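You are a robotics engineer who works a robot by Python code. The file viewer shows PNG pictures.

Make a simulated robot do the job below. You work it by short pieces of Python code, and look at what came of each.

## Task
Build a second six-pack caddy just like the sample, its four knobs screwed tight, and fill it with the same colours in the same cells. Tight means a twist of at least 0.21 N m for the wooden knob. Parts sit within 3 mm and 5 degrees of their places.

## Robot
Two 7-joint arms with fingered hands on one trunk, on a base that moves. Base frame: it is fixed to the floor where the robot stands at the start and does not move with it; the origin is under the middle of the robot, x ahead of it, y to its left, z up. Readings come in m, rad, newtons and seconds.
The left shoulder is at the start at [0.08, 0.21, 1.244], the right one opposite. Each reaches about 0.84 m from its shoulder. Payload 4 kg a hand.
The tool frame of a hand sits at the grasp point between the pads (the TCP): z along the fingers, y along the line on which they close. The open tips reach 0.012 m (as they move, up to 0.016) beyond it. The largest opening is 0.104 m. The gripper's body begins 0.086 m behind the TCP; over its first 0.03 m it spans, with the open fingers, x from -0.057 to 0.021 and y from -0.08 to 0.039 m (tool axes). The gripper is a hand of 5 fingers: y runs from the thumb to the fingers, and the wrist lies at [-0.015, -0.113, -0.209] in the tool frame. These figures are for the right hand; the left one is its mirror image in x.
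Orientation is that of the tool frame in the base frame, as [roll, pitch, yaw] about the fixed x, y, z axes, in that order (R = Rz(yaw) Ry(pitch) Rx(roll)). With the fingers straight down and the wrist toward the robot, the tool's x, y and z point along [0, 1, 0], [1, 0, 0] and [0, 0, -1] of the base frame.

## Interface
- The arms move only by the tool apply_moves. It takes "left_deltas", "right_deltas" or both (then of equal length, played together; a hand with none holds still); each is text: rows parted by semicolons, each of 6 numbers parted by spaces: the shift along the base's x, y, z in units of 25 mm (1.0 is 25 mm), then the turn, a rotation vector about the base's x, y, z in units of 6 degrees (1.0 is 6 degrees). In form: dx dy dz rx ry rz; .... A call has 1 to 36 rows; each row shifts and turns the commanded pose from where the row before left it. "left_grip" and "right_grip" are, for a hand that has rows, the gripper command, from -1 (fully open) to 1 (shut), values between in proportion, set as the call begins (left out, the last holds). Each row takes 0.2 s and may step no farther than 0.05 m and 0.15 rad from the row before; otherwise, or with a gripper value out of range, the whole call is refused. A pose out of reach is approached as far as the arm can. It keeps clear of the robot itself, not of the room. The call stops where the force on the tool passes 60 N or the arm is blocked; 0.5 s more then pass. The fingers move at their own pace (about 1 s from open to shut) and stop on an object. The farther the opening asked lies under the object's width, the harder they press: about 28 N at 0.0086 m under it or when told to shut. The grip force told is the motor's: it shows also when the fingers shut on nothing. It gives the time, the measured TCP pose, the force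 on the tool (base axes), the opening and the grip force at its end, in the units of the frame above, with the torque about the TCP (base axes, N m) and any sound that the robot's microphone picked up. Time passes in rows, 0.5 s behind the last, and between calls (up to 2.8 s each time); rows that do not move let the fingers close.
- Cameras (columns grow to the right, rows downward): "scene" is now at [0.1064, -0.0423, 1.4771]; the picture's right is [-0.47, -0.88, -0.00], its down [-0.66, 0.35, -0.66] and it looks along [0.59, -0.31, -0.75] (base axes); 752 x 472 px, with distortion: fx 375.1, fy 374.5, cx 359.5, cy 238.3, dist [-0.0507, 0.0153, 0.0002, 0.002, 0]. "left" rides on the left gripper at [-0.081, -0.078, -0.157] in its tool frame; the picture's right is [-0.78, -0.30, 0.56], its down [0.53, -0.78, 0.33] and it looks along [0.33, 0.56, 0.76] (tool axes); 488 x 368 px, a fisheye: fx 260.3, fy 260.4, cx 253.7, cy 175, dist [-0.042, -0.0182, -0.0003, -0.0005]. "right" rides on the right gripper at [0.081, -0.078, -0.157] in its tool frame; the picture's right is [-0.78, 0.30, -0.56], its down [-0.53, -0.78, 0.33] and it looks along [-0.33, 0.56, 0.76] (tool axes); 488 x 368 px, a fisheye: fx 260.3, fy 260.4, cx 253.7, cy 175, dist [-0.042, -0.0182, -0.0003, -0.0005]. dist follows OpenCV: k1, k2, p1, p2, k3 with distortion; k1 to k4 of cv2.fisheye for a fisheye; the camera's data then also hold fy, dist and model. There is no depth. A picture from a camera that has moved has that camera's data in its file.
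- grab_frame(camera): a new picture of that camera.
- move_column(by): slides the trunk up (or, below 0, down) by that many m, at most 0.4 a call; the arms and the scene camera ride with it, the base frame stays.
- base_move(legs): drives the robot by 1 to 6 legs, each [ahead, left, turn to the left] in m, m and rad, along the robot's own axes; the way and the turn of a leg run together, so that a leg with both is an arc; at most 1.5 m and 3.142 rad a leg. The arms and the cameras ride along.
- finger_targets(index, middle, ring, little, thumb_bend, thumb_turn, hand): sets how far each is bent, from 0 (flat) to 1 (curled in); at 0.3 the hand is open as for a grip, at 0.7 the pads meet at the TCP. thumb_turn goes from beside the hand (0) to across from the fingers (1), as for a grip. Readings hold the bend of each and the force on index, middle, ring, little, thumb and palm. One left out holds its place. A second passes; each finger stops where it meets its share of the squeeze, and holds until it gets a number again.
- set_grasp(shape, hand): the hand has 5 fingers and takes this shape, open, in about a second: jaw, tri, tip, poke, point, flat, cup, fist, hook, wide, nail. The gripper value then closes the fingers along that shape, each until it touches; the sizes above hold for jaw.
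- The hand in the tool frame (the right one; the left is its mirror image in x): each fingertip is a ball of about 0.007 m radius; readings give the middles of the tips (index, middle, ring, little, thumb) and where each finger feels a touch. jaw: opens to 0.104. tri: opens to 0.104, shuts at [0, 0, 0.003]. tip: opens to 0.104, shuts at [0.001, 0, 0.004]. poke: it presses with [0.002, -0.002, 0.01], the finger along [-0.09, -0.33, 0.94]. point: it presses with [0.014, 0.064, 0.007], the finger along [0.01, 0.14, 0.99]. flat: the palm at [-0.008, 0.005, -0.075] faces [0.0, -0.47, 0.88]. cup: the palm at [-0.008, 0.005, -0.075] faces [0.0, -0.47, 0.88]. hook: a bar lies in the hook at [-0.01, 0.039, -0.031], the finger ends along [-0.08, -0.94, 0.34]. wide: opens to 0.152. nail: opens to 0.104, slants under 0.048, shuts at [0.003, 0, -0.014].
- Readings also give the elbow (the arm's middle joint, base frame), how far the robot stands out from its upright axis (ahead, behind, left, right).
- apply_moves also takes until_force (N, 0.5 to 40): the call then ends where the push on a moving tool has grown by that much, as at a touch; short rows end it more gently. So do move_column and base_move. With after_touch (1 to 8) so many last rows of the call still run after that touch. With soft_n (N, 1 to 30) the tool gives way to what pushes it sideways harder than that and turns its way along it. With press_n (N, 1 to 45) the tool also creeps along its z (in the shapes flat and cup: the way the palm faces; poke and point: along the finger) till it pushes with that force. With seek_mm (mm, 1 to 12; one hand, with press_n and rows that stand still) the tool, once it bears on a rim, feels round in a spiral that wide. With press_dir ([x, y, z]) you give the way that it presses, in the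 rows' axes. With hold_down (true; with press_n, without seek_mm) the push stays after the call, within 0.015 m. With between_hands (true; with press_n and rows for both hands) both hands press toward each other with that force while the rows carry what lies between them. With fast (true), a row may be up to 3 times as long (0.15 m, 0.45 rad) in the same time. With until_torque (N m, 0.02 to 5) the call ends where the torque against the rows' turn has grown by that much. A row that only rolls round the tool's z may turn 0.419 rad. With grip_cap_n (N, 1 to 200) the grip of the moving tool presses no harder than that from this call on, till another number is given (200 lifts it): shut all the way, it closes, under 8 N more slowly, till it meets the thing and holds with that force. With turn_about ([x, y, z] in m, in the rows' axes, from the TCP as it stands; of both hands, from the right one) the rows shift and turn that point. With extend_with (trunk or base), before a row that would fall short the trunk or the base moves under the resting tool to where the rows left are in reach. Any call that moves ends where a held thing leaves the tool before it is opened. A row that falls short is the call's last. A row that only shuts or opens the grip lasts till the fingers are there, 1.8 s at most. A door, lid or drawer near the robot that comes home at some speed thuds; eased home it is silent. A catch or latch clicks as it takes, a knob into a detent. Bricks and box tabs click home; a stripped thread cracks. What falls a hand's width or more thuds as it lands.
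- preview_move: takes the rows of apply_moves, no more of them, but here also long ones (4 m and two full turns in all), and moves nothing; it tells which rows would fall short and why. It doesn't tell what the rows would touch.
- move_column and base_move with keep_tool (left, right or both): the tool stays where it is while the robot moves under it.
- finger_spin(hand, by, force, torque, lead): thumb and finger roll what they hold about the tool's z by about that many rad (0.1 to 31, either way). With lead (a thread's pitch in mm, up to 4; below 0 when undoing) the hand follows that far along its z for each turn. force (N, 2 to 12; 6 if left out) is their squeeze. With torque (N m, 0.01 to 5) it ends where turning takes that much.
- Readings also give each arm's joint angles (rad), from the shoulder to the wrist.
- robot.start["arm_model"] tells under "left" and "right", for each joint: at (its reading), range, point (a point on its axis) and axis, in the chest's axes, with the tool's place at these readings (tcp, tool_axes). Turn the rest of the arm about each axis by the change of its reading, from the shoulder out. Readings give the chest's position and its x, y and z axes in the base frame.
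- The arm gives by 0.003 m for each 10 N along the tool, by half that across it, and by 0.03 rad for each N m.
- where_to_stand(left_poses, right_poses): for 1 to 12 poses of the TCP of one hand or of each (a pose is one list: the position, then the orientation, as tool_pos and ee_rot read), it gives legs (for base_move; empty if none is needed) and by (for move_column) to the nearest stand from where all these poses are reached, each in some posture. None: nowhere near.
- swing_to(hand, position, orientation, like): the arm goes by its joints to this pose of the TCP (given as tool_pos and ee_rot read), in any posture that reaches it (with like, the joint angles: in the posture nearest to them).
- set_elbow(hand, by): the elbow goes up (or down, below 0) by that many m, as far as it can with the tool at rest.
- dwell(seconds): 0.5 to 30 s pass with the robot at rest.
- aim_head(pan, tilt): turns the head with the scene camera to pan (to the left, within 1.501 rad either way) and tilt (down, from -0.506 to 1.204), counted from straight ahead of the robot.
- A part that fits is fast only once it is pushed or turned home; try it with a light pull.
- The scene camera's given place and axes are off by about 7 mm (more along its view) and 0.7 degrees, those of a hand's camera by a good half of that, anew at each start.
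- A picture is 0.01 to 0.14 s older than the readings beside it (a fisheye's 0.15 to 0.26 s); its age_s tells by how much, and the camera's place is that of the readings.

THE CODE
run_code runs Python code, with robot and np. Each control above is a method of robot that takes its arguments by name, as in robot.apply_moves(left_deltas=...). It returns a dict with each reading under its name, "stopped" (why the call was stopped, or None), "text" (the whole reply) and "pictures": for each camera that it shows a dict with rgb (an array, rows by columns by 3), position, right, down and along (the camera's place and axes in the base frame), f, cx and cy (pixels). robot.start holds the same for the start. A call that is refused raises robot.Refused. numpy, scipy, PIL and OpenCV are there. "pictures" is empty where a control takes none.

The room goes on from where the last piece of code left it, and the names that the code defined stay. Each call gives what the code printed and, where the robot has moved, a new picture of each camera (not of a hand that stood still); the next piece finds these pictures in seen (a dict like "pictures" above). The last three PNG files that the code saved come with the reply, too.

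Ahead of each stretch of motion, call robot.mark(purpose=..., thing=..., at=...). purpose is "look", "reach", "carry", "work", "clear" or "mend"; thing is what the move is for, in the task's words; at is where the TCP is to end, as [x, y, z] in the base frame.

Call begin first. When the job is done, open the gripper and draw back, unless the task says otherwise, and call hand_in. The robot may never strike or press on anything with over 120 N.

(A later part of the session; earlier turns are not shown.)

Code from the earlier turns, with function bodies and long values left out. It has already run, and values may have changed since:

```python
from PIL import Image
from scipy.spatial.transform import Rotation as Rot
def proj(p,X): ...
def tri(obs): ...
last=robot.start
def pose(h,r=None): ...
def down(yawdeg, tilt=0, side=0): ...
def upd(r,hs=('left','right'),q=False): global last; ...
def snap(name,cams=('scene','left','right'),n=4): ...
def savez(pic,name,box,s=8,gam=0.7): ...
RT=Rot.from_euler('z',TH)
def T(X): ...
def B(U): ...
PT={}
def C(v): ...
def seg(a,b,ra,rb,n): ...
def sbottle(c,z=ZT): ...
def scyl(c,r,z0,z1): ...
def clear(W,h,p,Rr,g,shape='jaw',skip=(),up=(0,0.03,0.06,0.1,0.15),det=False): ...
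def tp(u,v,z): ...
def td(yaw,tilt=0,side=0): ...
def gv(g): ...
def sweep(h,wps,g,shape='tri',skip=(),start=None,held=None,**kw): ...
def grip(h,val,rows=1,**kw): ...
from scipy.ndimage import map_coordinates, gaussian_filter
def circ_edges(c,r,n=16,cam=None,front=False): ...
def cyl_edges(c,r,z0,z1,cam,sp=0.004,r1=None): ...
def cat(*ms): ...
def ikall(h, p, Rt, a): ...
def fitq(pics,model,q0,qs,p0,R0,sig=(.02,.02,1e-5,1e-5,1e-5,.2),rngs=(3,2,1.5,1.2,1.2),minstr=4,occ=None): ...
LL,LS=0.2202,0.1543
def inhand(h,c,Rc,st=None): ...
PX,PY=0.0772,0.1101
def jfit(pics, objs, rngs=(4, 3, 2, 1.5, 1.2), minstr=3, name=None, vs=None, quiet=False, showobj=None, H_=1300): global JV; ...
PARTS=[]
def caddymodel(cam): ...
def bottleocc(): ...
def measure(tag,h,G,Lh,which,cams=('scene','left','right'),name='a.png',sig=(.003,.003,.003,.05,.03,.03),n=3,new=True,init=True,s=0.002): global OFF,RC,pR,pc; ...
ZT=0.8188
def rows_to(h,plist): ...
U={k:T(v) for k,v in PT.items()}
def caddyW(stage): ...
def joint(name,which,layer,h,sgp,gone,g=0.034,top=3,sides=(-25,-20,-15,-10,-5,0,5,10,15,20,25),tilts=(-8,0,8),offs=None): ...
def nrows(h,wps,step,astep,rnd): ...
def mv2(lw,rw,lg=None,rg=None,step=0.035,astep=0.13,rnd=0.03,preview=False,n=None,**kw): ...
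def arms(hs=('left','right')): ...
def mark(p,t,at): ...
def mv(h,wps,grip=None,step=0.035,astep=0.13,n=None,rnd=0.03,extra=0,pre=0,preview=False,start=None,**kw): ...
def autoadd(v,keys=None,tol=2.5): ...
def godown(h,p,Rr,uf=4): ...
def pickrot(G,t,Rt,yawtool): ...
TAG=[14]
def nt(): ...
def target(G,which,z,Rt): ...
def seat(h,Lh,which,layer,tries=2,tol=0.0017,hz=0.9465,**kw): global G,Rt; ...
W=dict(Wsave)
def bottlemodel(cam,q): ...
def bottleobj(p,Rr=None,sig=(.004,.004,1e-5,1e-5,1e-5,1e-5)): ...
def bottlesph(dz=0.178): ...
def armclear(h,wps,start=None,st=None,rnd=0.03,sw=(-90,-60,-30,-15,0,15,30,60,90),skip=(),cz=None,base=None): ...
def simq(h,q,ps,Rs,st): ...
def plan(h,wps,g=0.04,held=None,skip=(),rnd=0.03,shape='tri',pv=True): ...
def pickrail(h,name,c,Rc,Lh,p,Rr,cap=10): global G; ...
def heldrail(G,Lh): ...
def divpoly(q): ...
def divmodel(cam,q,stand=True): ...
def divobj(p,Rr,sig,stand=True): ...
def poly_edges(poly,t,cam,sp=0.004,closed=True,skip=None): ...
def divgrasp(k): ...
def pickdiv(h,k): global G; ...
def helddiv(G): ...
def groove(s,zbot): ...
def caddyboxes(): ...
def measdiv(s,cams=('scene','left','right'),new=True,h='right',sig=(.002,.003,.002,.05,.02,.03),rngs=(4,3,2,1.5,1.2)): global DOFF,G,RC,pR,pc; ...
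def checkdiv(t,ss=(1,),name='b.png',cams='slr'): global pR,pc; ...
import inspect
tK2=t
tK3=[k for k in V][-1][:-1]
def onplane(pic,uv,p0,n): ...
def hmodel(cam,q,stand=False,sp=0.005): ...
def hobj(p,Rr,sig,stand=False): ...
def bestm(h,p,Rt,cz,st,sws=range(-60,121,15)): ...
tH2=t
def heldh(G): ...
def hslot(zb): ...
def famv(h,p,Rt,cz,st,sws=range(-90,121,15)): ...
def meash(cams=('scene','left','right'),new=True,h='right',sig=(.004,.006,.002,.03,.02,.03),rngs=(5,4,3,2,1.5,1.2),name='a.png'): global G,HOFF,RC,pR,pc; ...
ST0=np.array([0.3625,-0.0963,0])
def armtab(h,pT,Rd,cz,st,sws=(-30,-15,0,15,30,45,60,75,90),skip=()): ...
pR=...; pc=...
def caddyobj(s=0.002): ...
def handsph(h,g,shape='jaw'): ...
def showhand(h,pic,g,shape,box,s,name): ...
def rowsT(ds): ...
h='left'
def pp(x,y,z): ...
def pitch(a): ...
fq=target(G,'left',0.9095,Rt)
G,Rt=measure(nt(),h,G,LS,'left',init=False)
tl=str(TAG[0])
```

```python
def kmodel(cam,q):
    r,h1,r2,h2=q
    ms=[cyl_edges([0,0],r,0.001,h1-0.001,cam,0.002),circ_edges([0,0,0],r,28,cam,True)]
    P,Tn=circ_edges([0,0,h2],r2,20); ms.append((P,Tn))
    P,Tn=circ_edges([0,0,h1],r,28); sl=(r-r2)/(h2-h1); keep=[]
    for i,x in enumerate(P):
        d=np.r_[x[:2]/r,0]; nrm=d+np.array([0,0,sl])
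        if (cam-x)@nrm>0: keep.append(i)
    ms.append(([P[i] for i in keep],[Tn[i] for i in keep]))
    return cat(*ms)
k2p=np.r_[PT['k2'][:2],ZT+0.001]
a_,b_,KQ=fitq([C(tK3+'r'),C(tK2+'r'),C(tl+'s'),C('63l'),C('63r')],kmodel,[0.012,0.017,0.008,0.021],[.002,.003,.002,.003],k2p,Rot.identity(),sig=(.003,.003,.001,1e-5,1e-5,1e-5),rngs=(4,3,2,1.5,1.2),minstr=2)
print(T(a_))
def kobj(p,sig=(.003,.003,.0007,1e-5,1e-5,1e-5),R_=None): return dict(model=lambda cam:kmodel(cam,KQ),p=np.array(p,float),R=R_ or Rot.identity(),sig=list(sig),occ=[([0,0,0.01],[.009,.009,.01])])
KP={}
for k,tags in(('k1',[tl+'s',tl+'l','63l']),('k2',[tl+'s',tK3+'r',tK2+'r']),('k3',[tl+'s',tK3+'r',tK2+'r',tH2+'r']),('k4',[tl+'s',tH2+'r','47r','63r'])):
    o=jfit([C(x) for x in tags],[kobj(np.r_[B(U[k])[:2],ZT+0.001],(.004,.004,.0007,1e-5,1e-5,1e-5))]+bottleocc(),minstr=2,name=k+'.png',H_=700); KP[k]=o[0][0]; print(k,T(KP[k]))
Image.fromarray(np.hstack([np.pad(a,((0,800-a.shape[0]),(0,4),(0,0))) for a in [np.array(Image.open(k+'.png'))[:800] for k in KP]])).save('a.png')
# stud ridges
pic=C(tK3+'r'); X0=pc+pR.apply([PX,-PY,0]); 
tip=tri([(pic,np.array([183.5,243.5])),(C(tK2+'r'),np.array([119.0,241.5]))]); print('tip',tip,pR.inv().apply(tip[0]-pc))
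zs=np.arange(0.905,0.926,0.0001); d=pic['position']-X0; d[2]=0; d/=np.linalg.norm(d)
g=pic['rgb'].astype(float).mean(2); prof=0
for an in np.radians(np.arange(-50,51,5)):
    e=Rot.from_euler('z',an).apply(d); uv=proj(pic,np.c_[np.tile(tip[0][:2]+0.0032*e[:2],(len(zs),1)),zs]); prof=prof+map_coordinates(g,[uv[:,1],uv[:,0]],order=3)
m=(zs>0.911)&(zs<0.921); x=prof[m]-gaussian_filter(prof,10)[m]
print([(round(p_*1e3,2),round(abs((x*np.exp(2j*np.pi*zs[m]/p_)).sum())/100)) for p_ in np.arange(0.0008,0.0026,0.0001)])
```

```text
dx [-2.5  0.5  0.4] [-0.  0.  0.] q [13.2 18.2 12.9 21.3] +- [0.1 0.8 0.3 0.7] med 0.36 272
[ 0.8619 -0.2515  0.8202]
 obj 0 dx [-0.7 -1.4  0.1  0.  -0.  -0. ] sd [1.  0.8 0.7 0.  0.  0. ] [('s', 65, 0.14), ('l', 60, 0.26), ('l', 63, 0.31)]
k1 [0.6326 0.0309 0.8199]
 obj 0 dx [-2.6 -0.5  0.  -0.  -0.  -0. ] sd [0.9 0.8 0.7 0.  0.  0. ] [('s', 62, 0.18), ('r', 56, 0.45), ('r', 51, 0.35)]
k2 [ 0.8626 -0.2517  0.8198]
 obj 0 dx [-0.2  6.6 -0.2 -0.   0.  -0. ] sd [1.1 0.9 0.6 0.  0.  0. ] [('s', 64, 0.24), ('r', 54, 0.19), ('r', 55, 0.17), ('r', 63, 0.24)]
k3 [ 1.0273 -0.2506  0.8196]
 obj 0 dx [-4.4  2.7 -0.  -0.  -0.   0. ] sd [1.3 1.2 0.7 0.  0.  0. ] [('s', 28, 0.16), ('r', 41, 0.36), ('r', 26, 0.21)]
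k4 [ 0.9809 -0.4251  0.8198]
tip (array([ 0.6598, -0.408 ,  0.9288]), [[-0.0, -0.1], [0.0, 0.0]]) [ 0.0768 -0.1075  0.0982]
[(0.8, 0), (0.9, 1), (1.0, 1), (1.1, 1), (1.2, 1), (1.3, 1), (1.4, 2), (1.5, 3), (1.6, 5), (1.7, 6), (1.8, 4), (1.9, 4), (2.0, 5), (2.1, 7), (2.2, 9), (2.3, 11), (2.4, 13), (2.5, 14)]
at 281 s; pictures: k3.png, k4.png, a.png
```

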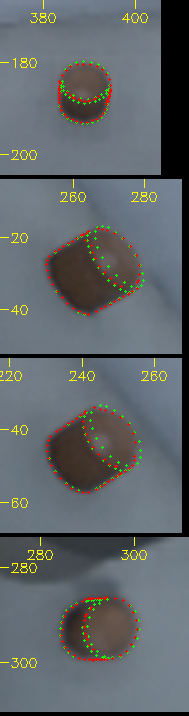

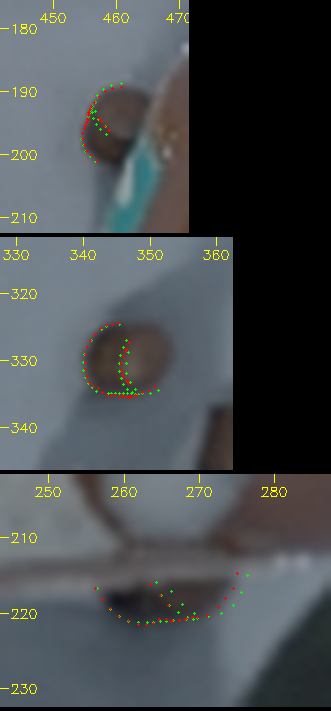

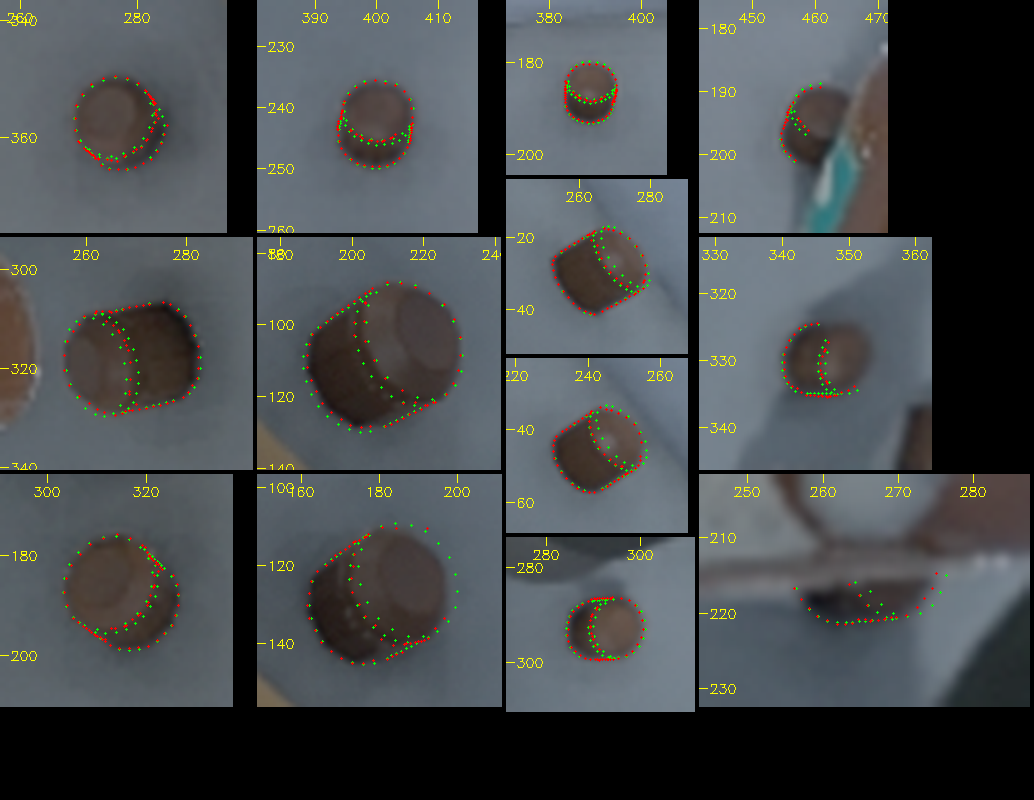

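```python
a_,b_,KQ=fitq([C(tK3+'r'),C(tK2+'r'),C(tl+'l'),C('63l')][:2]+[C(tl+'s')],kmodel,[0.013,0.0195,0.0082,0.025],[.001,.002,.0007,.002],KP['k2'],Rot.identity(),sig=(.002,.002,.0007,1e-5,1e-5,1e-5),rngs=(2,1.5,1.2,1.2),minstr=1.0)
print(T(a_))
o=jfit([C(tK3+'r'),C(tl+'l')],[kobj(a_),kobj(KP['k1'])],minstr=1,rngs=(2,1.5,1.2),name='a.png',H_=1200)
def post(n,z=0.9105):
    sx,sy={'A':(-1,1),'B':(1,1),'C':(1,-1),'D':(-1,-1)}[n]; return pp(sx*PX,sy*PY,z)
for pic,n,uv in((C(tK3+'r'),'C',(183.5,243.5)),(C(tK2+'r'),'C',(119,241.5)),(C(tl+'l'),'A',(246.5,196))):
    zs=np.arange(0.915,0.935,0.0002); e=np.linalg.norm(proj(pic,np.array([post(n,z) for z in zs]))-uv,axis=1); print(n,zs[e.argmin()].round(4),e.min().round(1))
pic=C(tK3+'r'); g=pic['rgb'].astype(float).mean(2)
for row in (235.5,244.5,251.5): print(np.round(map_coordinates(g,[row+0.04*(np.arange(145,176)-160),np.arange(145,176)],order=1)).astype(int).tolist())
print(proj(pic,np.array([post('C',z) for z in (0.910,0.915,0.92,0.925)])).round(1))
```

```text
dx [ 1.5 -0.8  0.3] [ 0.  0. -0.] q [13.3 19.   8.6 24.6] +- [0.2 0.7 0.4 0.6] med 0.29 176
[ 0.8643 -0.2522  0.8202]
 obj 0 dx [ 0.1 -0.2 -0.   0.   0.  -0. ] sd [1.2 1.1 0.6 0.  0.  0. ] [('r', 68, 0.32)]
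 obj 1 dx [ 0.8 -0.2 -0.   0.   0.  -0. ] sd [1.8 1.2 0.7 0.  0.  0. ] [('l', 68, 0.2)]
C 0.9246 1.2
C 0.9206 1.1
A 0.926 1.7
[77, 75, 97, 131, 153, 163, 159, 148, 156, 160, 165, 162, 149, 144, 158, 159, 150, 136, 157, 180, 178, 167, 154, 157, 157, 160, 160, 151, 133, 112, 97]
[91, 137, 154, 167, 176, 169, 162, 159, 155, 153, 158, 157, 149, 147, 154, 159, 149, 127, 126, 139, 141, 135, 132, 143, 160, 152, 122, 98, 87, 81, 75]
[66, 67, 70, 70, 71, 76, 88, 102, 110, 117, 112, 113, 124, 133, 133, 130, 132, 144, 130, 116, 123, 134, 146, 136, 121, 121, 123, 111, 95, 83, 78]
[[153.  240.2]
 [162.  240.9]
 [172.4 241.6]
 [184.5 242.4]]
at 281 s; pictures: a.png
```

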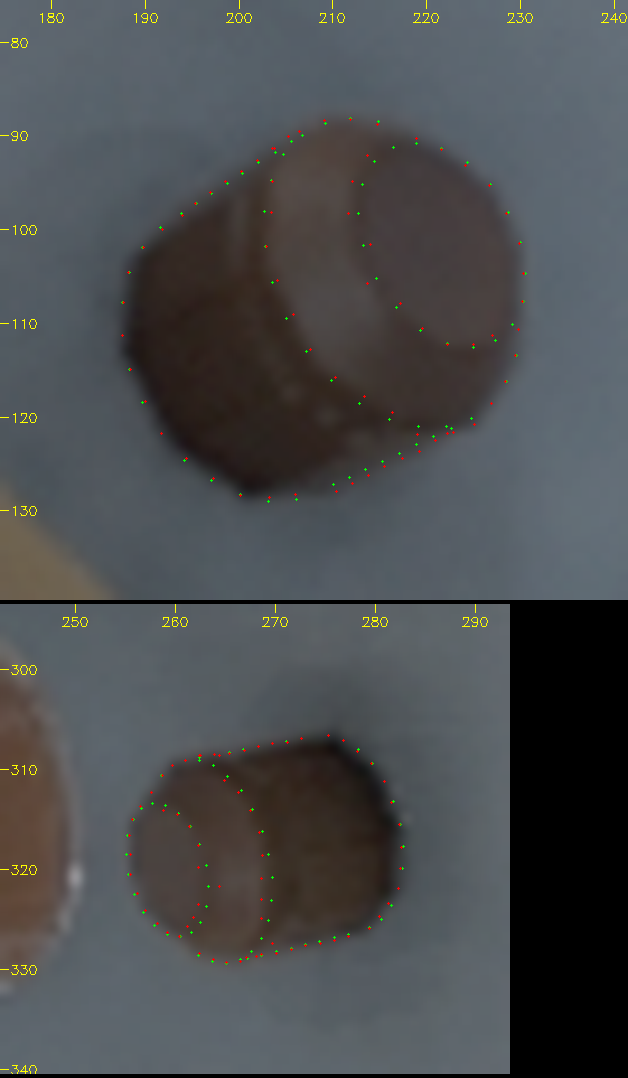

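```python
KP['k1']=o[1][0]; KP['k2']=(a_+KP['k2'])/2
for k in KP: W[k]=scyl(T(KP[k]),0.0133,ZT,0.8448); U[k]=T(KP[k])
STn=ST0-[0.004,0,0]
def scan(h,pT,g,czs,yaws,skip=(),up=(0,0.02,0.04)):
    for y in yaws:
        d=clear(W,h,pT,down(y),g,'tip',skip=skip,det=True,up=up)
        if d[0][0]<3: continue
        s=''
        for cz in czs:
            sg=1 if h=='left' else -1; c=STn+[0.002,0,cz]; ok=[]
            for a in range(-45,106,15):
                r=ikall(h,pT-c,down(y).as_matrix(),np.radians(a))
                if not r or r[0][0]<0.12: continue
                el=c+r[0][2]; sh=c+[0.078,0.21*sg,0]; wr=pT+down(y).apply([0.015*sg,-0.113,-0.209])
                sp=np.array(seg(sh,el,0.05,0.045,7)+[np.r_[el,0.055]]+seg(el,wr,0.042,0.042,9))
                if min((f(sp[:,:3])-sp[:,3]).min() for k,f in W.items() if k[0] in 'bs' or k=='chandle')>0.012: ok.append(a)
            s+=' | %.2f:%s'%(cz,(ok[0],ok[-1],len(ok)) if ok else '-')
        print('   ',y,d[:2],s)
cps=[k for k in W if k[:2]=='cp']
for h,n,yaws in(('left','A',range(-135,46,15)),('left','B',range(-150,31,15)),('right','A',range(0,136,15)),('right','D',range(-45,151,15)),('right','C',range(30,181,15))):
    print(h,n); scan(h,T(post(n,0.927)),0.04,(1.25,1.37,1.45),yaws,skip=['t'+n]+cps)
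```

```text
left A
    -135 [(15, 'chandle'), (112, 'tB')]  | 1.25:(30, 105, 4) | 1.37:(-15, 105, 9) | 1.45:(-45, 90, 10)
    -120 [(21, 'chandle'), (118, 'tB')]  | 1.25:(15, 105, 7) | 1.37:(-45, 90, 10) | 1.45:(-45, 75, 9)
    -105 [(25, 'chandle'), (113, 'tB')]  | 1.25:(0, 105, 8) | 1.37:(-45, 30, 6) | 1.45:(-45, 30, 6)
    -90 [(25, 'chandle'), (107, 'tB')]  | 1.25:(-45, 105, 11) | 1.37:(-45, 30, 6) | 1.45:(-45, 30, 6)
    -75 [(20, 'chandle'), (104, 'tB')]  | 1.25:- | 1.37:(-45, 30, 6) | 1.45:(-45, 30, 6)
    -60 [(16, 'chandle'), (102, 'tB')]  | 1.25:- | 1.37:(-45, 15, 5) | 1.45:(-45, 15, 5)
    -45 [(21, 'chandle'), (98, 'tB')]  | 1.25:- | 1.37:(-45, 0, 4) | 1.45:(-45, 0, 4)
    -30 [(30, 'chandle'), (99, 'tB')]  | 1.25:(-45, 105, 6) | 1.37:(-45, 0, 4) | 1.45:(-45, 0, 4)
    -15 [(29, 'chandle'), (104, 'tB')]  | 1.25:(-45, 105, 4) | 1.37:(-45, 75, 5) | 1.45:(-45, -15, 3)
    0 [(20, 'chandle'), (106, 'tB')]  | 1.25:(-45, 105, 3) | 1.37:(-45, 90, 5) | 1.45:(-45, 75, 6)
    15 [(15, 'chandle'), (99, 'tB')]  | 1.25:(-45, 105, 2) | 1.37:(-45, 105, 5) | 1.45:(-45, 90, 9)
    30 [(20, 'chandle'), (96, 'tB')]  | 1.25:(-45, 105, 2) | 1.37:(-45, 105, 4) | 1.45:(-45, 105, 8)
    45 [(31, 'chandle'), (97, 'tB')]  | 1.25:(105, 105, 1) | 1.37:(-45, 105, 3) | 1.45:(-45, 105, 7)
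left B
    -150 [(22, 'bW2'), (24, 'chandle')]  | 1.25:(90, 105, 2) | 1.37:(30, 105, 6) | 1.45:(15, 105, 7)
    -135 [(16, 'chandle'), (19, 'bW2')]  | 1.25:(75, 105, 3) | 1.37:(30, 105, 6) | 1.45:(-45, 105, 10)
    -120 [(18, 'bW2'), (18, 'chandle')]  | 1.25:(30, 105, 5) | 1.37:(15, 105, 7) | 1.45:(-45, 105, 11)
    -105 [(18, 'bW2'), (26, 'chandle')]  | 1.25:(30, 105, 6) | 1.37:(-15, 105, 9) | 1.45:(-45, 105, 11)
    -90 [(17, 'bW2'), (37, 'chandle')]  | 1.25:(15, 105, 7) | 1.37:(-45, 105, 11) | 1.45:(-45, 105, 11)
    -75 [(18, 'bW2'), (48, 'chandle')]  | 1.25:(0, 105, 8) | 1.37:(-45, 105, 11) | 1.45:(-45, 90, 10)
    -60 [(17, 'bW2'), (55, 'chandle')]  | 1.25:(-45, 105, 11) | 1.37:(-45, 90, 10) | 1.45:(-45, 75, 9)
    -45 [(14, 'bW2'), (62, 'chandle')]  | 1.25:(-45, 105, 11) | 1.37:(-45, 75, 9) | 1.45:(-45, 45, 7)
    -30 [(12, 'bW2'), (54, 'chandle')]  | 1.25:(-45, 105, 11) | 1.37:(-45, 45, 7) | 1.45:(-45, 45, 7)
    -15 [(8, 'bW2'), (30, 'chandle')]  | 1.25:(-45, 105, 11) | 1.37:(-45, 30, 6) | 1.45:(-45, 30, 6)
    0 [(10, 'bW2'), (11, 'chandle')]  | 1.25:(-45, 105, 9) | 1.37:(-45, 75, 8) | 1.45:(-45, 15, 5)
right A
    0 [(15, 'chandle'), (98, 'tB')]  | 1.25:(-45, 105, 3) | 1.37:(-45, 105, 7) | 1.45:(-45, 90, 9)
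    15 [(23, 'chandle'), (96, 'tB')]  | 1.25:(-45, 105, 4) | 1.37:(-45, 90, 8) | 1.45:(-45, 60, 5)
    30 [(30, 'chandle'), (99, 'tB')]  | 1.25:(-45, 105, 6) | 1.37:(-45, 0, 4) | 1.45:(-45, 0, 4)
    45 [(20, 'chandle'), (106, 'tB')]  | 1.25:(-45, 105, 8) | 1.37:(-45, 0, 4) | 1.45:(-45, 0, 4)
    60 [(16, 'chandle'), (104, 'tB')]  | 1.25:- | 1.37:(-45, 15, 5) | 1.45:(-45, 15, 5)
    75 [(20, 'chandle'), (99, 'tB')]  | 1.25:(-45, 105, 11) | 1.37:(-45, 15, 5) | 1.45:(-45, 15, 5)
    90 [(24, 'chandle'), (98, 'tB')]  | 1.25:(-45, 105, 11) | 1.37:(-45, 30, 6) | 1.45:(-45, 30, 6)
    105 [(22, 'chandle'), (102, 'tB')]  | 1.25:(-15, 105, 9) | 1.37:(-45, 90, 10) | 1.45:(-45, 30, 6)
    120 [(14, 'chandle'), (104, 'tB')]  | 1.25:(15, 105, 6) | 1.37:(-45, 105, 11) | 1.45:(-45, 90, 9)
right D
    -45 [(7, 'chandle'), (19, 'bO2')]  | 1.25:- | 1.37:(-45, 30, 6) | 1.45:(-45, 30, 6)
    -30 [(11, 'bO2'), (37, 'chandle')]  | 1.25:- | 1.37:(-45, 30, 6) | 1.45:(-45, 30, 6)
    -15 [(9, 'bO2'), (42, 'chandle')]  | 1.25:- | 1.37:(-45, 45, 7) | 1.45:(-45, 45, 7)
    0 [(14, 'bO2'), (32, 'chandle')]  | 1.25:- | 1.37:(-45, 60, 8) | 1.45:(-45, 90, 10)
    15 [(15, 'bO2'), (21, 'chandle')]  | 1.25:- | 1.37:(-45, 60, 8) | 1.45:(-45, 105, 11)
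    30 [(16, 'chandle'), (19, 'bO2')]  | 1.25:- | 1.37:(-45, 75, 9) | 1.45:(-45, 105, 11)
    45 [(19, 'bO2'), (20, 'chandle')]  | 1.25:- | 1.37:(-30, 75, 8) | 1.45:(-45, 90, 10)
    60 [(19, 'bO2'), (29, 'chandle')]  | 1.25:(15, 60, 4) | 1.37:(-30, 75, 8) | 1.45:(-30, 90, 9)
    75 [(19, 'bO2'), (31, 'chandle')]  | 1.25:(30, 105, 4) | 1.37:(0, 75, 6) | 1.45:(-30, 90, 9)
    90 [(19, 'bO2'), (22, 'chandle')]  | 1.25:(45, 105, 4) | 1.37:(15, 105, 7) | 1.45:(-45, 90, 10)
    105 [(17, 'chandle'), (21, 'bO2')]  | 1.25:(45, 105, 5) | 1.37:(30, 105, 6) | 1.45:(0, 90, 7)
    120 [(20, 'chandle'), (23, 'bO2')]  | 1.25:(60, 105, 4) | 1.37:(30, 105, 6) | 1.45:(15, 105, 7)
    135 [(26, 'chandle'), (29, 'bO2')]  | 1.25:(60, 105, 4) | 1.37:(45, 105, 5) | 1.45:(30, 105, 6)
    150 [(26, 'chandle'), (35, 'bO2')]  | 1.25:(75, 105, 3) | 1.37:(60, 105, 4) | 1.45:(30, 105, 6)
right C
    45 [(11, 'chandle'), (66, 'bW1')]  | 1.25:(-45, 105, 11) | 1.37:(-45, 105, 11) | 1.45:(-45, 105, 11)
    60 [(30, 'chandle'), (61, 'bW1')]  | 1.25:(0, 105, 7) | 1.37:(-45, 105, 11) | 1.45:(-45, 105, 11)
    75 [(54, 'chandle'), (59, 'bW1')]  | 1.25:(45, 105, 5) | 1.37:(-45, 105, 11) | 1.45:(-45, 105, 11)
    90 [(62, 'chandle'), (63, 'bW1')]  | 1.25:(45, 105, 5) | 1.37:(-15, 105, 9) | 1.45:(-45, 105, 11)
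    105 [(55, 'chandle'), (72, 'bW1')]  | 1.25:(45, 105, 5) | 1.37:(15, 105, 7) | 1.45:(-45, 105, 11)
    120 [(48, 'chandle'), (72, 'bW1')]  | 1.25:(45, 105, 5) | 1.37:(30, 105, 6) | 1.45:(-45, 105, 11)
    135 [(37, 'chandle'), (70, 'bW1')]  | 1.25:(60, 105, 4) | 1.37:(30, 105, 6) | 1.45:(-45, 105, 9)
    150 [(26, 'chandle'), (76, 'bW1')]  | 1.25:(60, 105, 4) | 1.37:(45, 105, 5) | 1.45:(15, 105, 7)
    165 [(18, 'chandle'), (91, 'bW1')]  | 1.25:(75, 105, 3) | 1.37:(60, 105, 4) | 1.45:(30, 105, 6)
    180 [(16, 'chandle'), (98, 'tD')]  | 1.25:(90, 105, 2) | 1.37:(75, 105, 3) | 1.45:(45, 105, 5)
at 281 s; pictures: none, as the robot has not moved
```

```python
for h,k,yaws in(('left','k1',range(-105,91,15)),('left','k2',range(-90,16,15)),('right','k2',range(-30,106,15)),('right','k3',range(-30,91,15)),('right','k4',range(-60,121,15))):
    print(h,k); scan(h,np.r_[U[k][:2],0.8365],0.045,(1.2,1.25,1.30,1.37),yaws,skip=[k],up=(0,0.03,0.06,0.1,0.15))
```

```text
left k1
    -15 [(6, 'bW2'), (13, 'cp6')]  | 1.20:(-45, 60, 8) | 1.25:(-45, 60, 8) | 1.30:(-45, 60, 8) | 1.37:(-45, 60, 8)
    45 [(3, 'bW2'), (9, 'chandle')]  | 1.20:(-45, 105, 4) | 1.25:(-45, 105, 6) | 1.30:(-45, 90, 7) | 1.37:(-45, 75, 8)
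left k2
    -90 [(70, 'cstand'), (85, 'tC')]  | 1.20:(0, 105, 4) | 1.25:(-15, 105, 7) | 1.30:(-15, 105, 9) | 1.37:-
    -75 [(69, 'tC'), (71, 'cstand')]  | 1.20:(0, 105, 4) | 1.25:(-15, 105, 6) | 1.30:(-15, 105, 9) | 1.37:(-45, 105, 11)
    -60 [(62, 'tC'), (66, 'chandle')]  | 1.20:(0, 105, 4) | 1.25:(0, 105, 6) | 1.30:(0, 105, 8) | 1.37:(-15, 105, 9)
    -45 [(64, 'tC'), (67, 'chandle')]  | 1.20:(0, 105, 5) | 1.25:(0, 105, 6) | 1.30:(0, 105, 8) | 1.37:(0, 105, 8)
    -30 [(57, 'bW1'), (58, 'cp8')]  | 1.20:(15, 105, 4) | 1.25:(15, 105, 6) | 1.30:(15, 105, 7) | 1.37:(15, 105, 7)
    -15 [(33, 'bW1'), (48, 'tC')]  | 1.20:(15, 105, 5) | 1.25:(15, 105, 6) | 1.30:(30, 105, 6) | 1.37:(30, 105, 6)
    0 [(25, 'bW1'), (44, 'tC')]  | 1.20:(30, 105, 4) | 1.25:(30, 105, 5) | 1.30:(30, 105, 6) | 1.37:(45, 105, 5)
    15 [(39, 'bW1'), (45, 'cp8')]  | 1.20:(30, 105, 4) | 1.25:(30, 105, 6) | 1.30:(45, 105, 5) | 1.37:(60, 105, 4)
right k2
    -30 [(44, 'cp8'), (44, 'tC')]  | 1.20:(90, 105, 2) | 1.25:(75, 105, 3) | 1.30:(60, 105, 4) | 1.37:(45, 105, 5)
    -15 [(45, 'chandle'), (45, 'tC')]  | 1.20:(75, 105, 3) | 1.25:(75, 105, 3) | 1.30:(60, 105, 4) | 1.37:(30, 105, 6)
    0 [(51, 'cp8'), (52, 'tC')]  | 1.20:(75, 105, 3) | 1.25:(0, 105, 4) | 1.30:(0, 105, 5) | 1.37:(0, 105, 8)
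    15 [(29, 'bW1'), (61, 'cp8')]  | 1.20:(0, 105, 3) | 1.25:(0, 105, 4) | 1.30:(-15, 105, 6) | 1.37:(-15, 105, 9)
    30 [(16, 'bW1'), (62, 'tC')]  | 1.20:(105, 105, 1) | 1.25:(-15, 105, 3) | 1.30:(-15, 105, 3) | 1.37:(-15, 105, 7)
    45 [(18, 'bW1'), (63, 'tC')]  | 1.20:(105, 105, 1) | 1.25:(90, 105, 2) | 1.30:(90, 105, 2) | 1.37:(-30, 105, 6)
    60 [(34, 'bW1'), (52, 'bT1')]  | 1.20:(90, 105, 2) | 1.25:(75, 105, 3) | 1.30:(75, 105, 3) | 1.37:(-30, 105, 7)
    75 [(28, 'bT1'), (35, 'bW1')]  | 1.20:(90, 105, 2) | 1.25:(75, 105, 3) | 1.30:(60, 105, 4) | 1.37:(-30, 105, 10)
    90 [(13, 'bT1'), (25, 'bW1')]  | 1.20:(75, 105, 3) | 1.25:(75, 105, 3) | 1.30:(45, 105, 5) | 1.37:(-30, 105, 10)
    105 [(14, 'bT1'), (37, 'bW1')]  | 1.20:(75, 105, 3) | 1.25:(60, 105, 4) | 1.30:(-15, 105, 6) | 1.37:(-45, 105, 11)
right k3
    30 [(3, 'wall'), (51, 'bT1')]  | 1.20:(75, 105, 3) | 1.25:(60, 105, 4) | 1.30:(-15, 105, 9) | 1.37:(-45, 105, 11)
right k4
    45 [(6, 'bT1'), (44, 'wall')]  | 1.20:(60, 105, 4) | 1.25:(-45, 105, 6) | 1.30:(-45, 105, 11) | 1.37:-
    60 [(17, 'bT1'), (42, 'wall')]  | 1.20:(60, 105, 4) | 1.25:(-45, 105, 11) | 1.30:- | 1.37:-
    75 [(22, 'bT1'), (44, 'wall')]  | 1.20:- | 1.25:- | 1.30:- | 1.37:-
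    90 [(23, 'bT1'), (42, 'wall')]  | 1.20:- | 1.25:- | 1.30:- | 1.37:-
    105 [(13, 'wall'), (19, 'bT1')]  | 1.20:- | 1.25:- | 1.30:- | 1.37:-
at 281 s; pictures: none, as the robot has not moved
```

```python
for h_,k,yaws in(('left','k1',range(-120,91,10)),('right','k3',range(-60,101,10))):
    for y in yaws:
        out=[]
        for tl_,sd in((0,0),(6,0),(-6,0),(0,6),(0,-6)):
            d=clear(W,h_,np.r_[U[k][:2],0.8365],down(y,tl_,sd),0.038,'tip',skip=[k],det=True,up=(0,0.03,0.06,0.1)); out.append('%d%s'%d[0])
        print(k,y,out)
```

```text
k1 -120 ['-14bW2', '-18bW2', '-14cp9', '-5cp9', '-24bW2']
k1 -110 ['-9bW2', '-12bW2', '-12cp9', '-3cp9', '-21bW2']
k1 -100 ['-7bW2', '-8bW2', '-4bW2', '1cp9', '-18bW2']
k1 -90 ['-5bW2', '-6bW2', '-5cp2', '0cp9', '-15bW2']
k1 -80 ['-5bW2', '-6bW2', '-9cp2', '-5cp9', '-15bW2']
k1 -70 ['-8bW2', '-8bW2', '-12cp2', '-8cp9', '-17bW2']
k1 -60 ['-12bW2', '-10bW2', '-13cp9', '-11cp6', '-20bW2']
k1 -50 ['-13bW2', '-7bW2', '-17bW2', '-11cp6', '-18bW2']
k1 -40 ['-9bW2', '-4cp6', '-16bW2', '-9cp9', '-12bW2']
k1 -30 ['-2bW2', '4cp6', '-10bW2', '-2cp6', '-2bW2']
k1 -20 ['6bW2', '11cp6', '-2bW2', '4cp6', '5bW2']
k1 -10 ['3bW2', '6bW2', '1bW2', '6bW2', '0bW2']
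k1 0 ['-4bW2', '0bW2', '-7bW2', '-2bW2', '-6bW2']
k1 10 ['-9bW2', '-5bW2', '-12bW2', '-8bW2', '-9bW2']
k1 20 ['-10bW2', '-6bW2', '-13bW2', '-11bW2', '-8bW2']
k1 30 ['-18chandle', '-10chandle', '-9bW2', '-16chandle', '-4bW2']
k1 40 ['-1chandle', '-17chandle', '-1bW2', '-3bW2', '-3chandle']
k1 50 ['8bW2', '3chandle', '7bW2', '0chandle', '10chandle']
k1 60 ['2chandle', '0chandle', '13chandle', '-19chandle', '21bW2']
k1 70 ['-17chandle', '-23chandle', '0chandle', '-33chandle', '2chandle']
k1 80 ['-32chandle', '-45chandle', '-10chandle', '-31chandle', '-18chandle']
k1 90 ['-32chandle', '-42chandle', '-12chandle', '-13chandle', '-36chandle']
k3 -60 ['8wall', '17wall', '-1wall', '21wall', '-7wall']
k3 -50 ['11wall', '14wall', '9wall', '14wall', '8wall']
k3 -40 ['6wall', '9wall', '3wall', '8wall', '3wall']
k3 -30 ['2wall', '6wall', '-1wall', '4wall', '0wall']
k3 -20 ['0wall', '4wall', '-4wall', '1wall', '-2wall']
k3 -10 ['-1wall', '3wall', '-5wall', '0wall', '-2wall']
k3 0 ['0wall', '4wall', '-4wall', '0wall', '0wall']
k3 10 ['2wall', '6wall', '-2wall', '1wall', '3wall']
k3 20 ['6wall', '10wall', '1wall', '5wall', '7wall']
k3 30 ['3wall', '10wall', '-4wall', '-1wall', '7wall']
k3 40 ['-1wall', '5wall', '-7wall', '-6wall', '4wall']
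k3 50 ['-4wall', '1wall', '-9wall', '-9wall', '3wall']
k3 60 ['-4wall', '0wall', '-8wall', '-11wall', '3wall']
k3 70 ['-4wall', '-1wall', '-6wall', '-11wall', '4wall']
k3 80 ['-1wall', '0wall', '-3wall', '-9wall', '7wall']
k3 90 ['-4wall', '-4wall', '-4wall', '-26wall', '11wall']
k3 100 ['-24wall', '-27wall', '-20wall', '-45wall', '-2wall']
at 281 s; pictures: none, as the robot has not moved
```

```python
h='left'; p,R=pose(h)
Rg=td(-19,2,0); pg=np.r_[KP['k1'][:2],0.8368]
mid=(tp(0.605,0.028,0.955),td(-24,2,2))
wps=[(p+[0,0,0.045],R),mid]
plan(h,wps,0.03,skip=('cp9',))
print(clear(W,h,T(mid[0]),RT.inv()*mid[1],0.104,'tip',det=True,up=(0,)))
sweep(h,[(pg+[0,0,0.075],Rg),(pg,Rg)],0.038,'tip',skip=('k1',),start=mid)
```

```text
hand clear [(3, 'chandle', 12), (7, 'cp7', 0), (17, 'tA', 0), (26, 'cp2', 0)] of 27
arm clear [(170, 'chandle'), (174, 'tA'), (196, 'cp7')] end q [-0.38 -0.82 -0.01  2.26 -0.02 -0.77 -0.03] elbow [0.22 0.2  1.18]
9 every row is in reach
[(28, 'tB'), (37, 'cp9'), (39, 'bW2'), (56, 'cp6')]
hand clear [(9, 'bW2', 13), (11, 'cp6', 13), (11, 'cp9', 11), (14, 'cp2', 13)] of 14
at 281 s; pictures: scene
```

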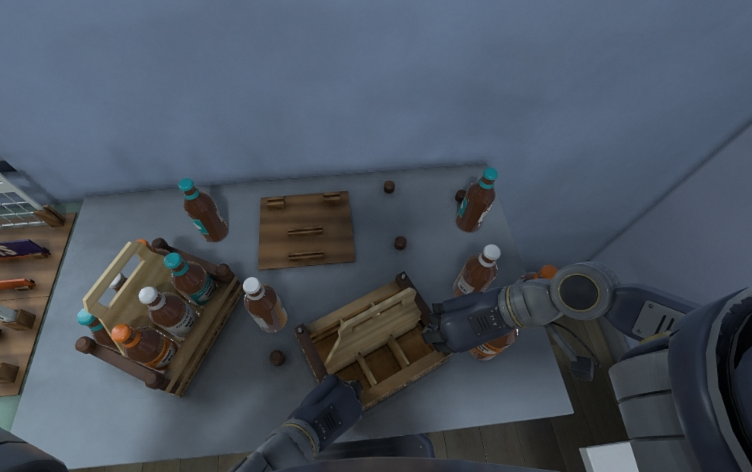

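```python
wps=[(p+[0,0,0.045],R),(pp(-0.04,0.165,0.955),td(-55,3,18)),mid]
if plan(h,wps,0.03,skip=('cp9',),rnd=0.025):
    mark('clear','short dark rail',p+[0,0,0.045])
    grip(h,gv(0.03))
    mark('reach','knob',pg)
    mv(h,wps,rnd=0.025)
    upd(robot.set_grasp(shape='tip',hand=h),(h,))
    mv(h,[(pg+[0,0,0.09],Rg)],grip=gv(0.038),n=4)
    print(np.round(last['left_fingertips'],4))
    t=nt(); snap(t,n=3)
    o=jfit([C(t+'s'),C(t+'l')],[kobj(KP['k1']),bottleobj(np.r_[PT['bW2'][:2],ZT],None,[.003,.003,.001,1e-5,1e-5,1e-5]),caddyobj()],minstr=2,name='a.png',showobj=[0,1]); print(T(o[0][0]),T(o[1][0]))
    showhand('left',C(t+'l'),0.038,'tip',(130,90,330,320),4,'b.png')
```

```text
hand clear [(7, 'cp7', 0), (15, 'chandle', 0), (17, 'tA', 0), (26, 'cp2', 0)] of 27
arm clear [(170, 'chandle'), (174, 'tA'), (196, 'cp7')] end q [-0.42 -0.82  0.    2.26 -0.04 -0.77  0.01] elbow [0.22 0.21 1.18]
9 every row is in reach
t 282.4 stopped: None
  left pos [ 0.4994 -0.21    0.9061] rot [ 3.07  -0.421  0.166] F [-0.2, 0.3, -0.8] T [-0.01, -0.01, 0.02] gap 0.0288 gf 0.0 ff [0.1, 0.1, 0.0, 0.0, 0.0, 0.0]
t 284.6 stopped: None
  left pos [ 0.5935 -0.1264  0.9556] rot [ 3.108 -0.036  0.896] F [-0.1, -0.5, 0.0] T [0.0, -0.01, 0.02] gap 0.0293 gf 0.1 ff [0.0, 0.1, 0.1, 0.1, 0.1, 0.0]
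t 285.5 stopped: None
  left pos [ 0.5931 -0.1265  0.9557] rot [ 3.107 -0.038  0.896] F [0.5, -0.3, -0.1] T [0.01, -0.04, 0.01] gap 0.0977 gf 0.1 ff [0.0, 0.0, 0.0, 0.0, 0.0, 0.1]
t 286.9 stopped: None
  left pos [ 0.6206 -0.1295  0.9254] rot [3.108 0.002 0.983] F [0.8, 0.1, -1.2] T [0.04, -0.01, 0.03] gap 0.0397 gf 3.7 ff [0.0, 0.0, 0.0, 0.0, 0.0, 0.0]
[[-0.0001  0.0256  0.0039]
 [ 0.0088 -0.0041 -0.0472]
 [ 0.0242 -0.0062 -0.0566]
 [ 0.0365 -0.008  -0.0618]
 [ 0.0004 -0.0272  0.0029]]
 obj 0 dx [ 0.2 -0.6  0.  -0.   0.  -0. ] sd [0.8 0.7 0.7 0.  0.  0. ] [('s', 70, 0.13), ('l', 66, 0.21)]
 obj 1 dx [ 2.2  1.5 -1.  -0.   0.  -0. ] sd [1.  0.7 0.5 0.  0.  0. ] [('s', 49, 0.52), ('l', 32, 0.34)]
 obj 2 dx [ 0.8 -1.1  0.   0.  -0.  -0. ] sd [0.8 0.7 0.  0.  0.  0.1] [('s', 892, 0.32), ('l', 794, 0.38)]
[0.6338 0.0304 0.8199] [0.716  0.0413 0.8178]
at 287 s; pictures: scene, left, a.png, b.png
```

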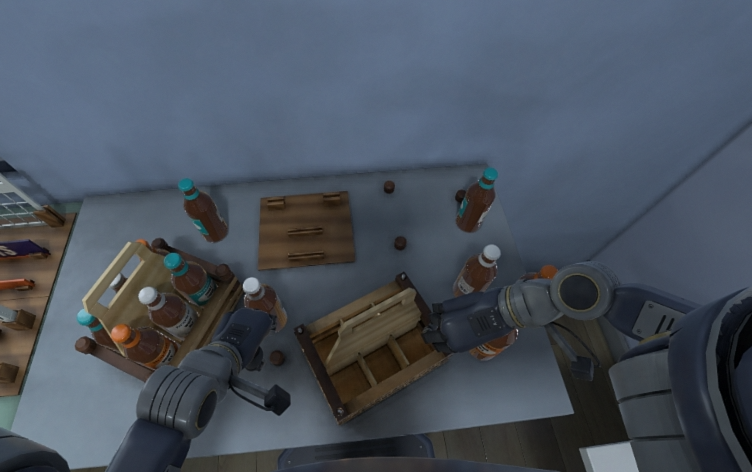

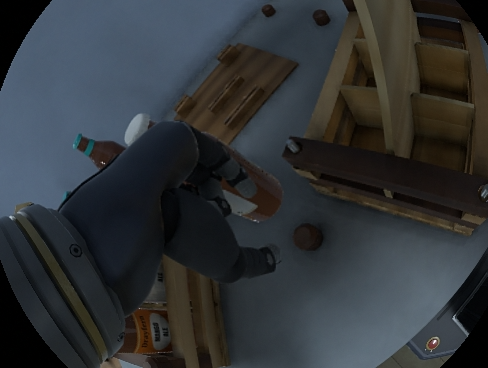

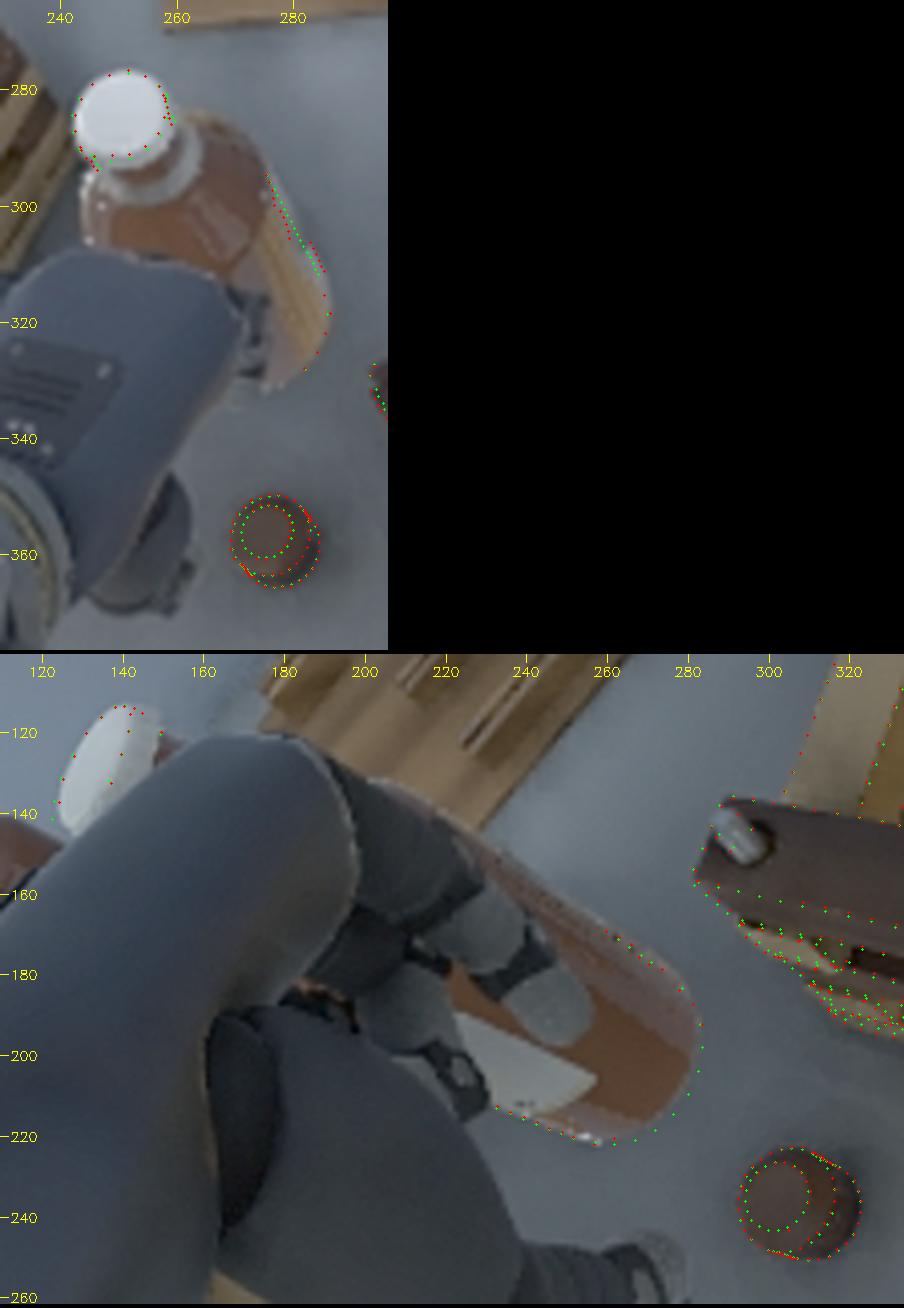

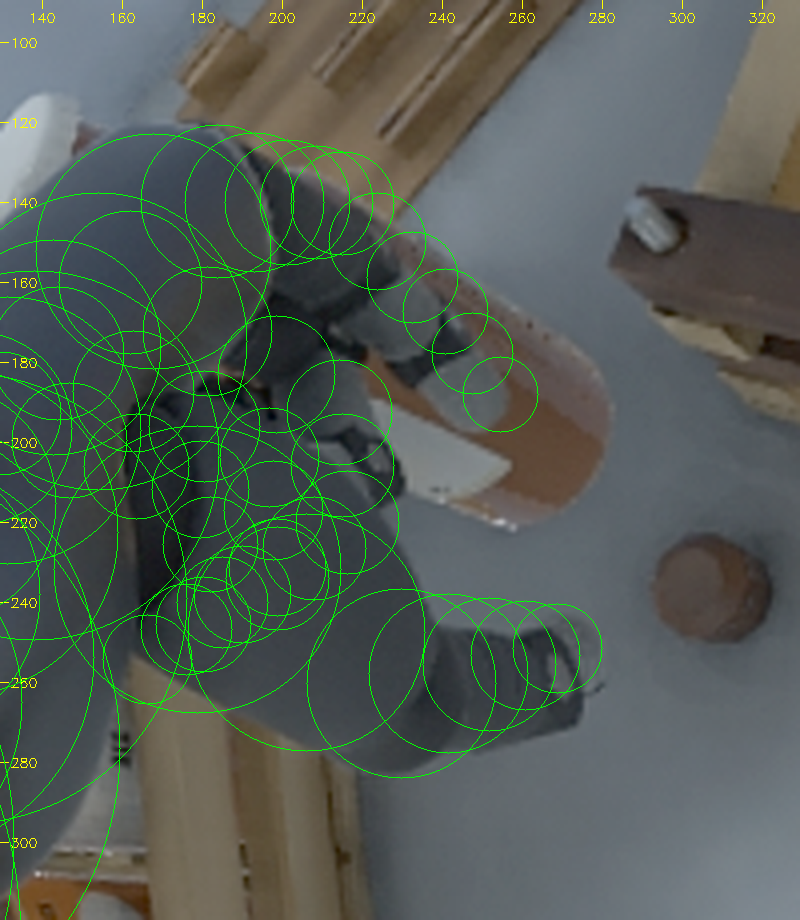

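```python
KP['k1']=o[0][0]; PT['bW2']=np.r_[o[1][0][:2],1.008]; U['bW2']=T(PT['bW2']); W['bW2']=sbottle(U['bW2'])
def pickknob(h,k,Rg,cap=8,z=0.8368,via=None):
    global G
    pg=np.r_[KP[k][:2],z]+Rg.apply([0,0.0005,0])
    r=mv(h,(via or [])+[(pg+[0,0,0.02],Rg),(pg,Rg)],step=0.012,astep=0.08,until_force=3,rnd=0.01)
    if r['stopped'] or max(r[h+'_finger forces'])>1: print('TOUCH',r[h+'_touch']); return False
    return gripknob(h,k,cap)
def gripknob(h,k,cap=8):
    global G
    grip(h,1.0,grip_cap_n=cap); print(last[h+'_touch'],np.round(np.array(last[h+'_fingertips'])[[0,4]],4).tolist())
    t=nt(); snap(t,('scene',h),3)
    o=jfit([C(t+'s'),C(t+h[0])],[kobj(KP[k],(.002,.002,.0007,.02,.02,1e-5))]+bottleocc(),minstr=2,name='a.png')
    G=inhand(h,*o[0]); print('G',G[0].round(4),'axis in tool',G[1].apply([0,0,1]).round(3)); W.pop(k,None); return True
pickknob(h,'k1',Rg)
```

```text
t 290.9 stopped: None
  left pos [ 0.6196 -0.1319  0.8367] rot [ 3.107 -0.001  0.98 ] F [-0.9, 0.3, -0.1] T [0.02, -0.03, -0.02] gap 0.0367 gf 0.0 ff [0.1, 0.0, 0.1, 0.1, 0.0, 0.0]
t 292.4 stopped: None
  left pos [ 0.6194 -0.1319  0.8367] rot [3.107 0.001 0.981] F [-0.9, 0.5, -0.7] T [-0.01, -0.01, 0.02] gap 0.0235 gf 7.8 ff [7.1, 0.1, 0.1, 0.0, 6.9, 0.0]
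[[-0.0012, 0.0137, 0.0043], None, None, None, [0.0009, -0.0141, 0.0019]] [[-0.0011, 0.0181, 0.004], [-0.0002, -0.0189, 0.0029]]
 obj 0 dx [ 0.7  0.6  0.1 -0.1  0.1 -0. ] sd [1.1 0.9 0.7 1.1 1.1 0. ] [('s', 21, 1.08), ('l', 41, 0.38)]
G [0.002  0.0005 0.0167] axis in tool [ 0.001  0.035 -0.999]
at 292 s; pictures: scene, left, a.png
```

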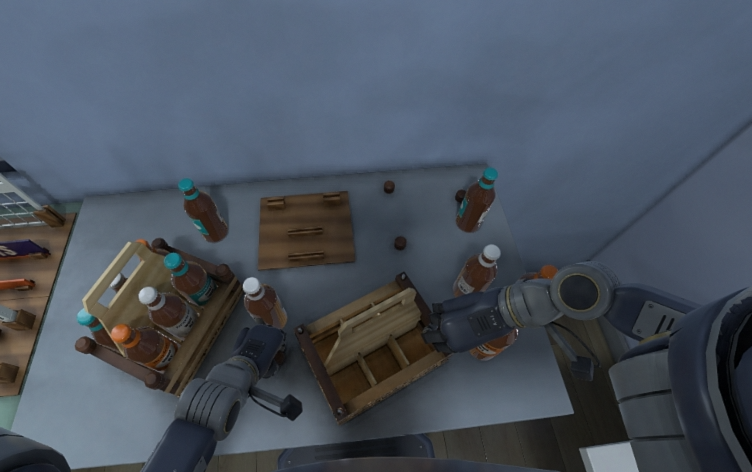

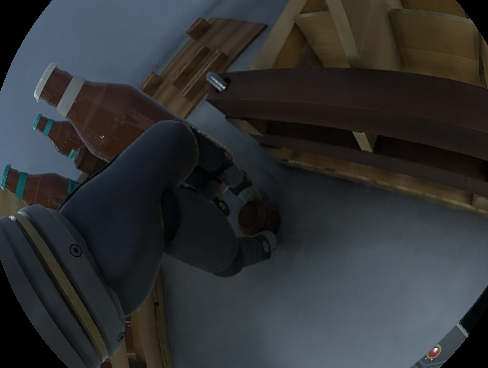

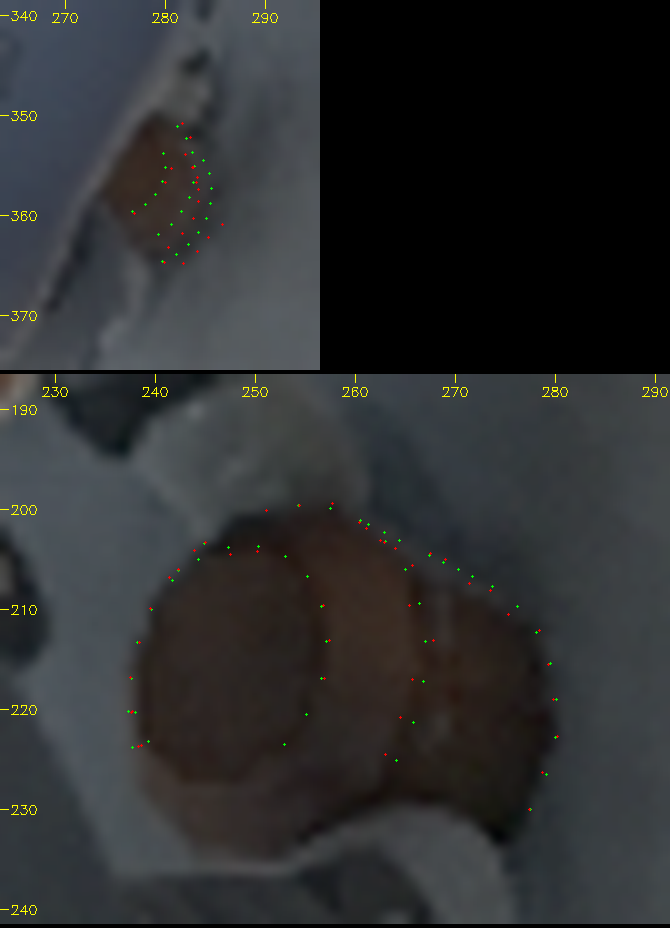

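```python
def ktool(G,n,zb,yaw):
    # tool pose that holds the knob upright with its bottom at zb over post n
    R0=td(yaw); ax=(R0*G[1]).apply([0,0,1]); v=np.cross(ax,[0,0,1]); R1=Rot.from_rotvec(v/max(np.linalg.norm(v),1e-9)*np.arcsin(np.linalg.norm(v)))*R0
    return post(n,zb)-R1.apply(G[0]),R1
def heldk(G): return np.array([np.r_[G[0]+G[1].apply([0,0,0.012]),0.016]])
p,R=pose(h)
for yw in(-30,-45,-90):
    f=ktool(G,'A',0.931,yw)
    wps=[(p+[0,0,0.115],R),(f[0]+pR.apply([0,0.03,0.012]),f[1]),f]
    print(yw); plan(h,wps+[(f[0]-[0,0,0.021],f[1])],0.026,held=heldk(G),shape='tip',skip=('tA','cp9'),rnd=0.02)
```

```text
-30
hand clear [(10, 'cp6', 0), (11, 'bW2', 1), (12, 'cp2', 0), (14, 'cp0', 0)] of 33
held clear [(15, 'cp7', 32), (35, 'cp2', 32), (36, 'cp0', 0), (36, 'cp6', 5)]
arm clear [(141, 'sample'), (143, 'bW2'), (146, 'sampleB')] end q [-0.1  -0.99 -0.57  2.08 -0.63 -0.55  0.19] elbow [0.18 0.15 1.22]
11 every row is in reach
-45
hand clear [(10, 'cp6', 0), (11, 'bW2', 1), (12, 'cp2', 0), (14, 'cp0', 0)] of 33
held clear [(15, 'cp7', 32), (35, 'cp2', 32), (36, 'cp0', 0), (36, 'cp6', 5)]
arm clear [(141, 'sample'), (143, 'bW2'), (146, 'sampleB')] end q [-0.4  -0.84 -0.42  2.12 -0.3  -0.66 -0.02] elbow [0.22 0.21 1.18]
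11 every row is in reach
-90
hand clear [(10, 'cp6', 0), (11, 'bW2', 1), (12, 'cp2', 0), (14, 'cp0', 0)] of 49
held clear [(15, 'cp7', 48), (35, 'cp2', 48), (36, 'cp0', 0), (36, 'cp6', 5)]
arm clear [(119, 'chandle'), (141, 'sample'), (143, 'bW2')] end q [-1.25 -0.63  0.29  2.1   0.6  -0.93 -0.72] elbow [0.37 0.29 1.14]
17 every row is in reach
at 292 s; pictures: scene
```

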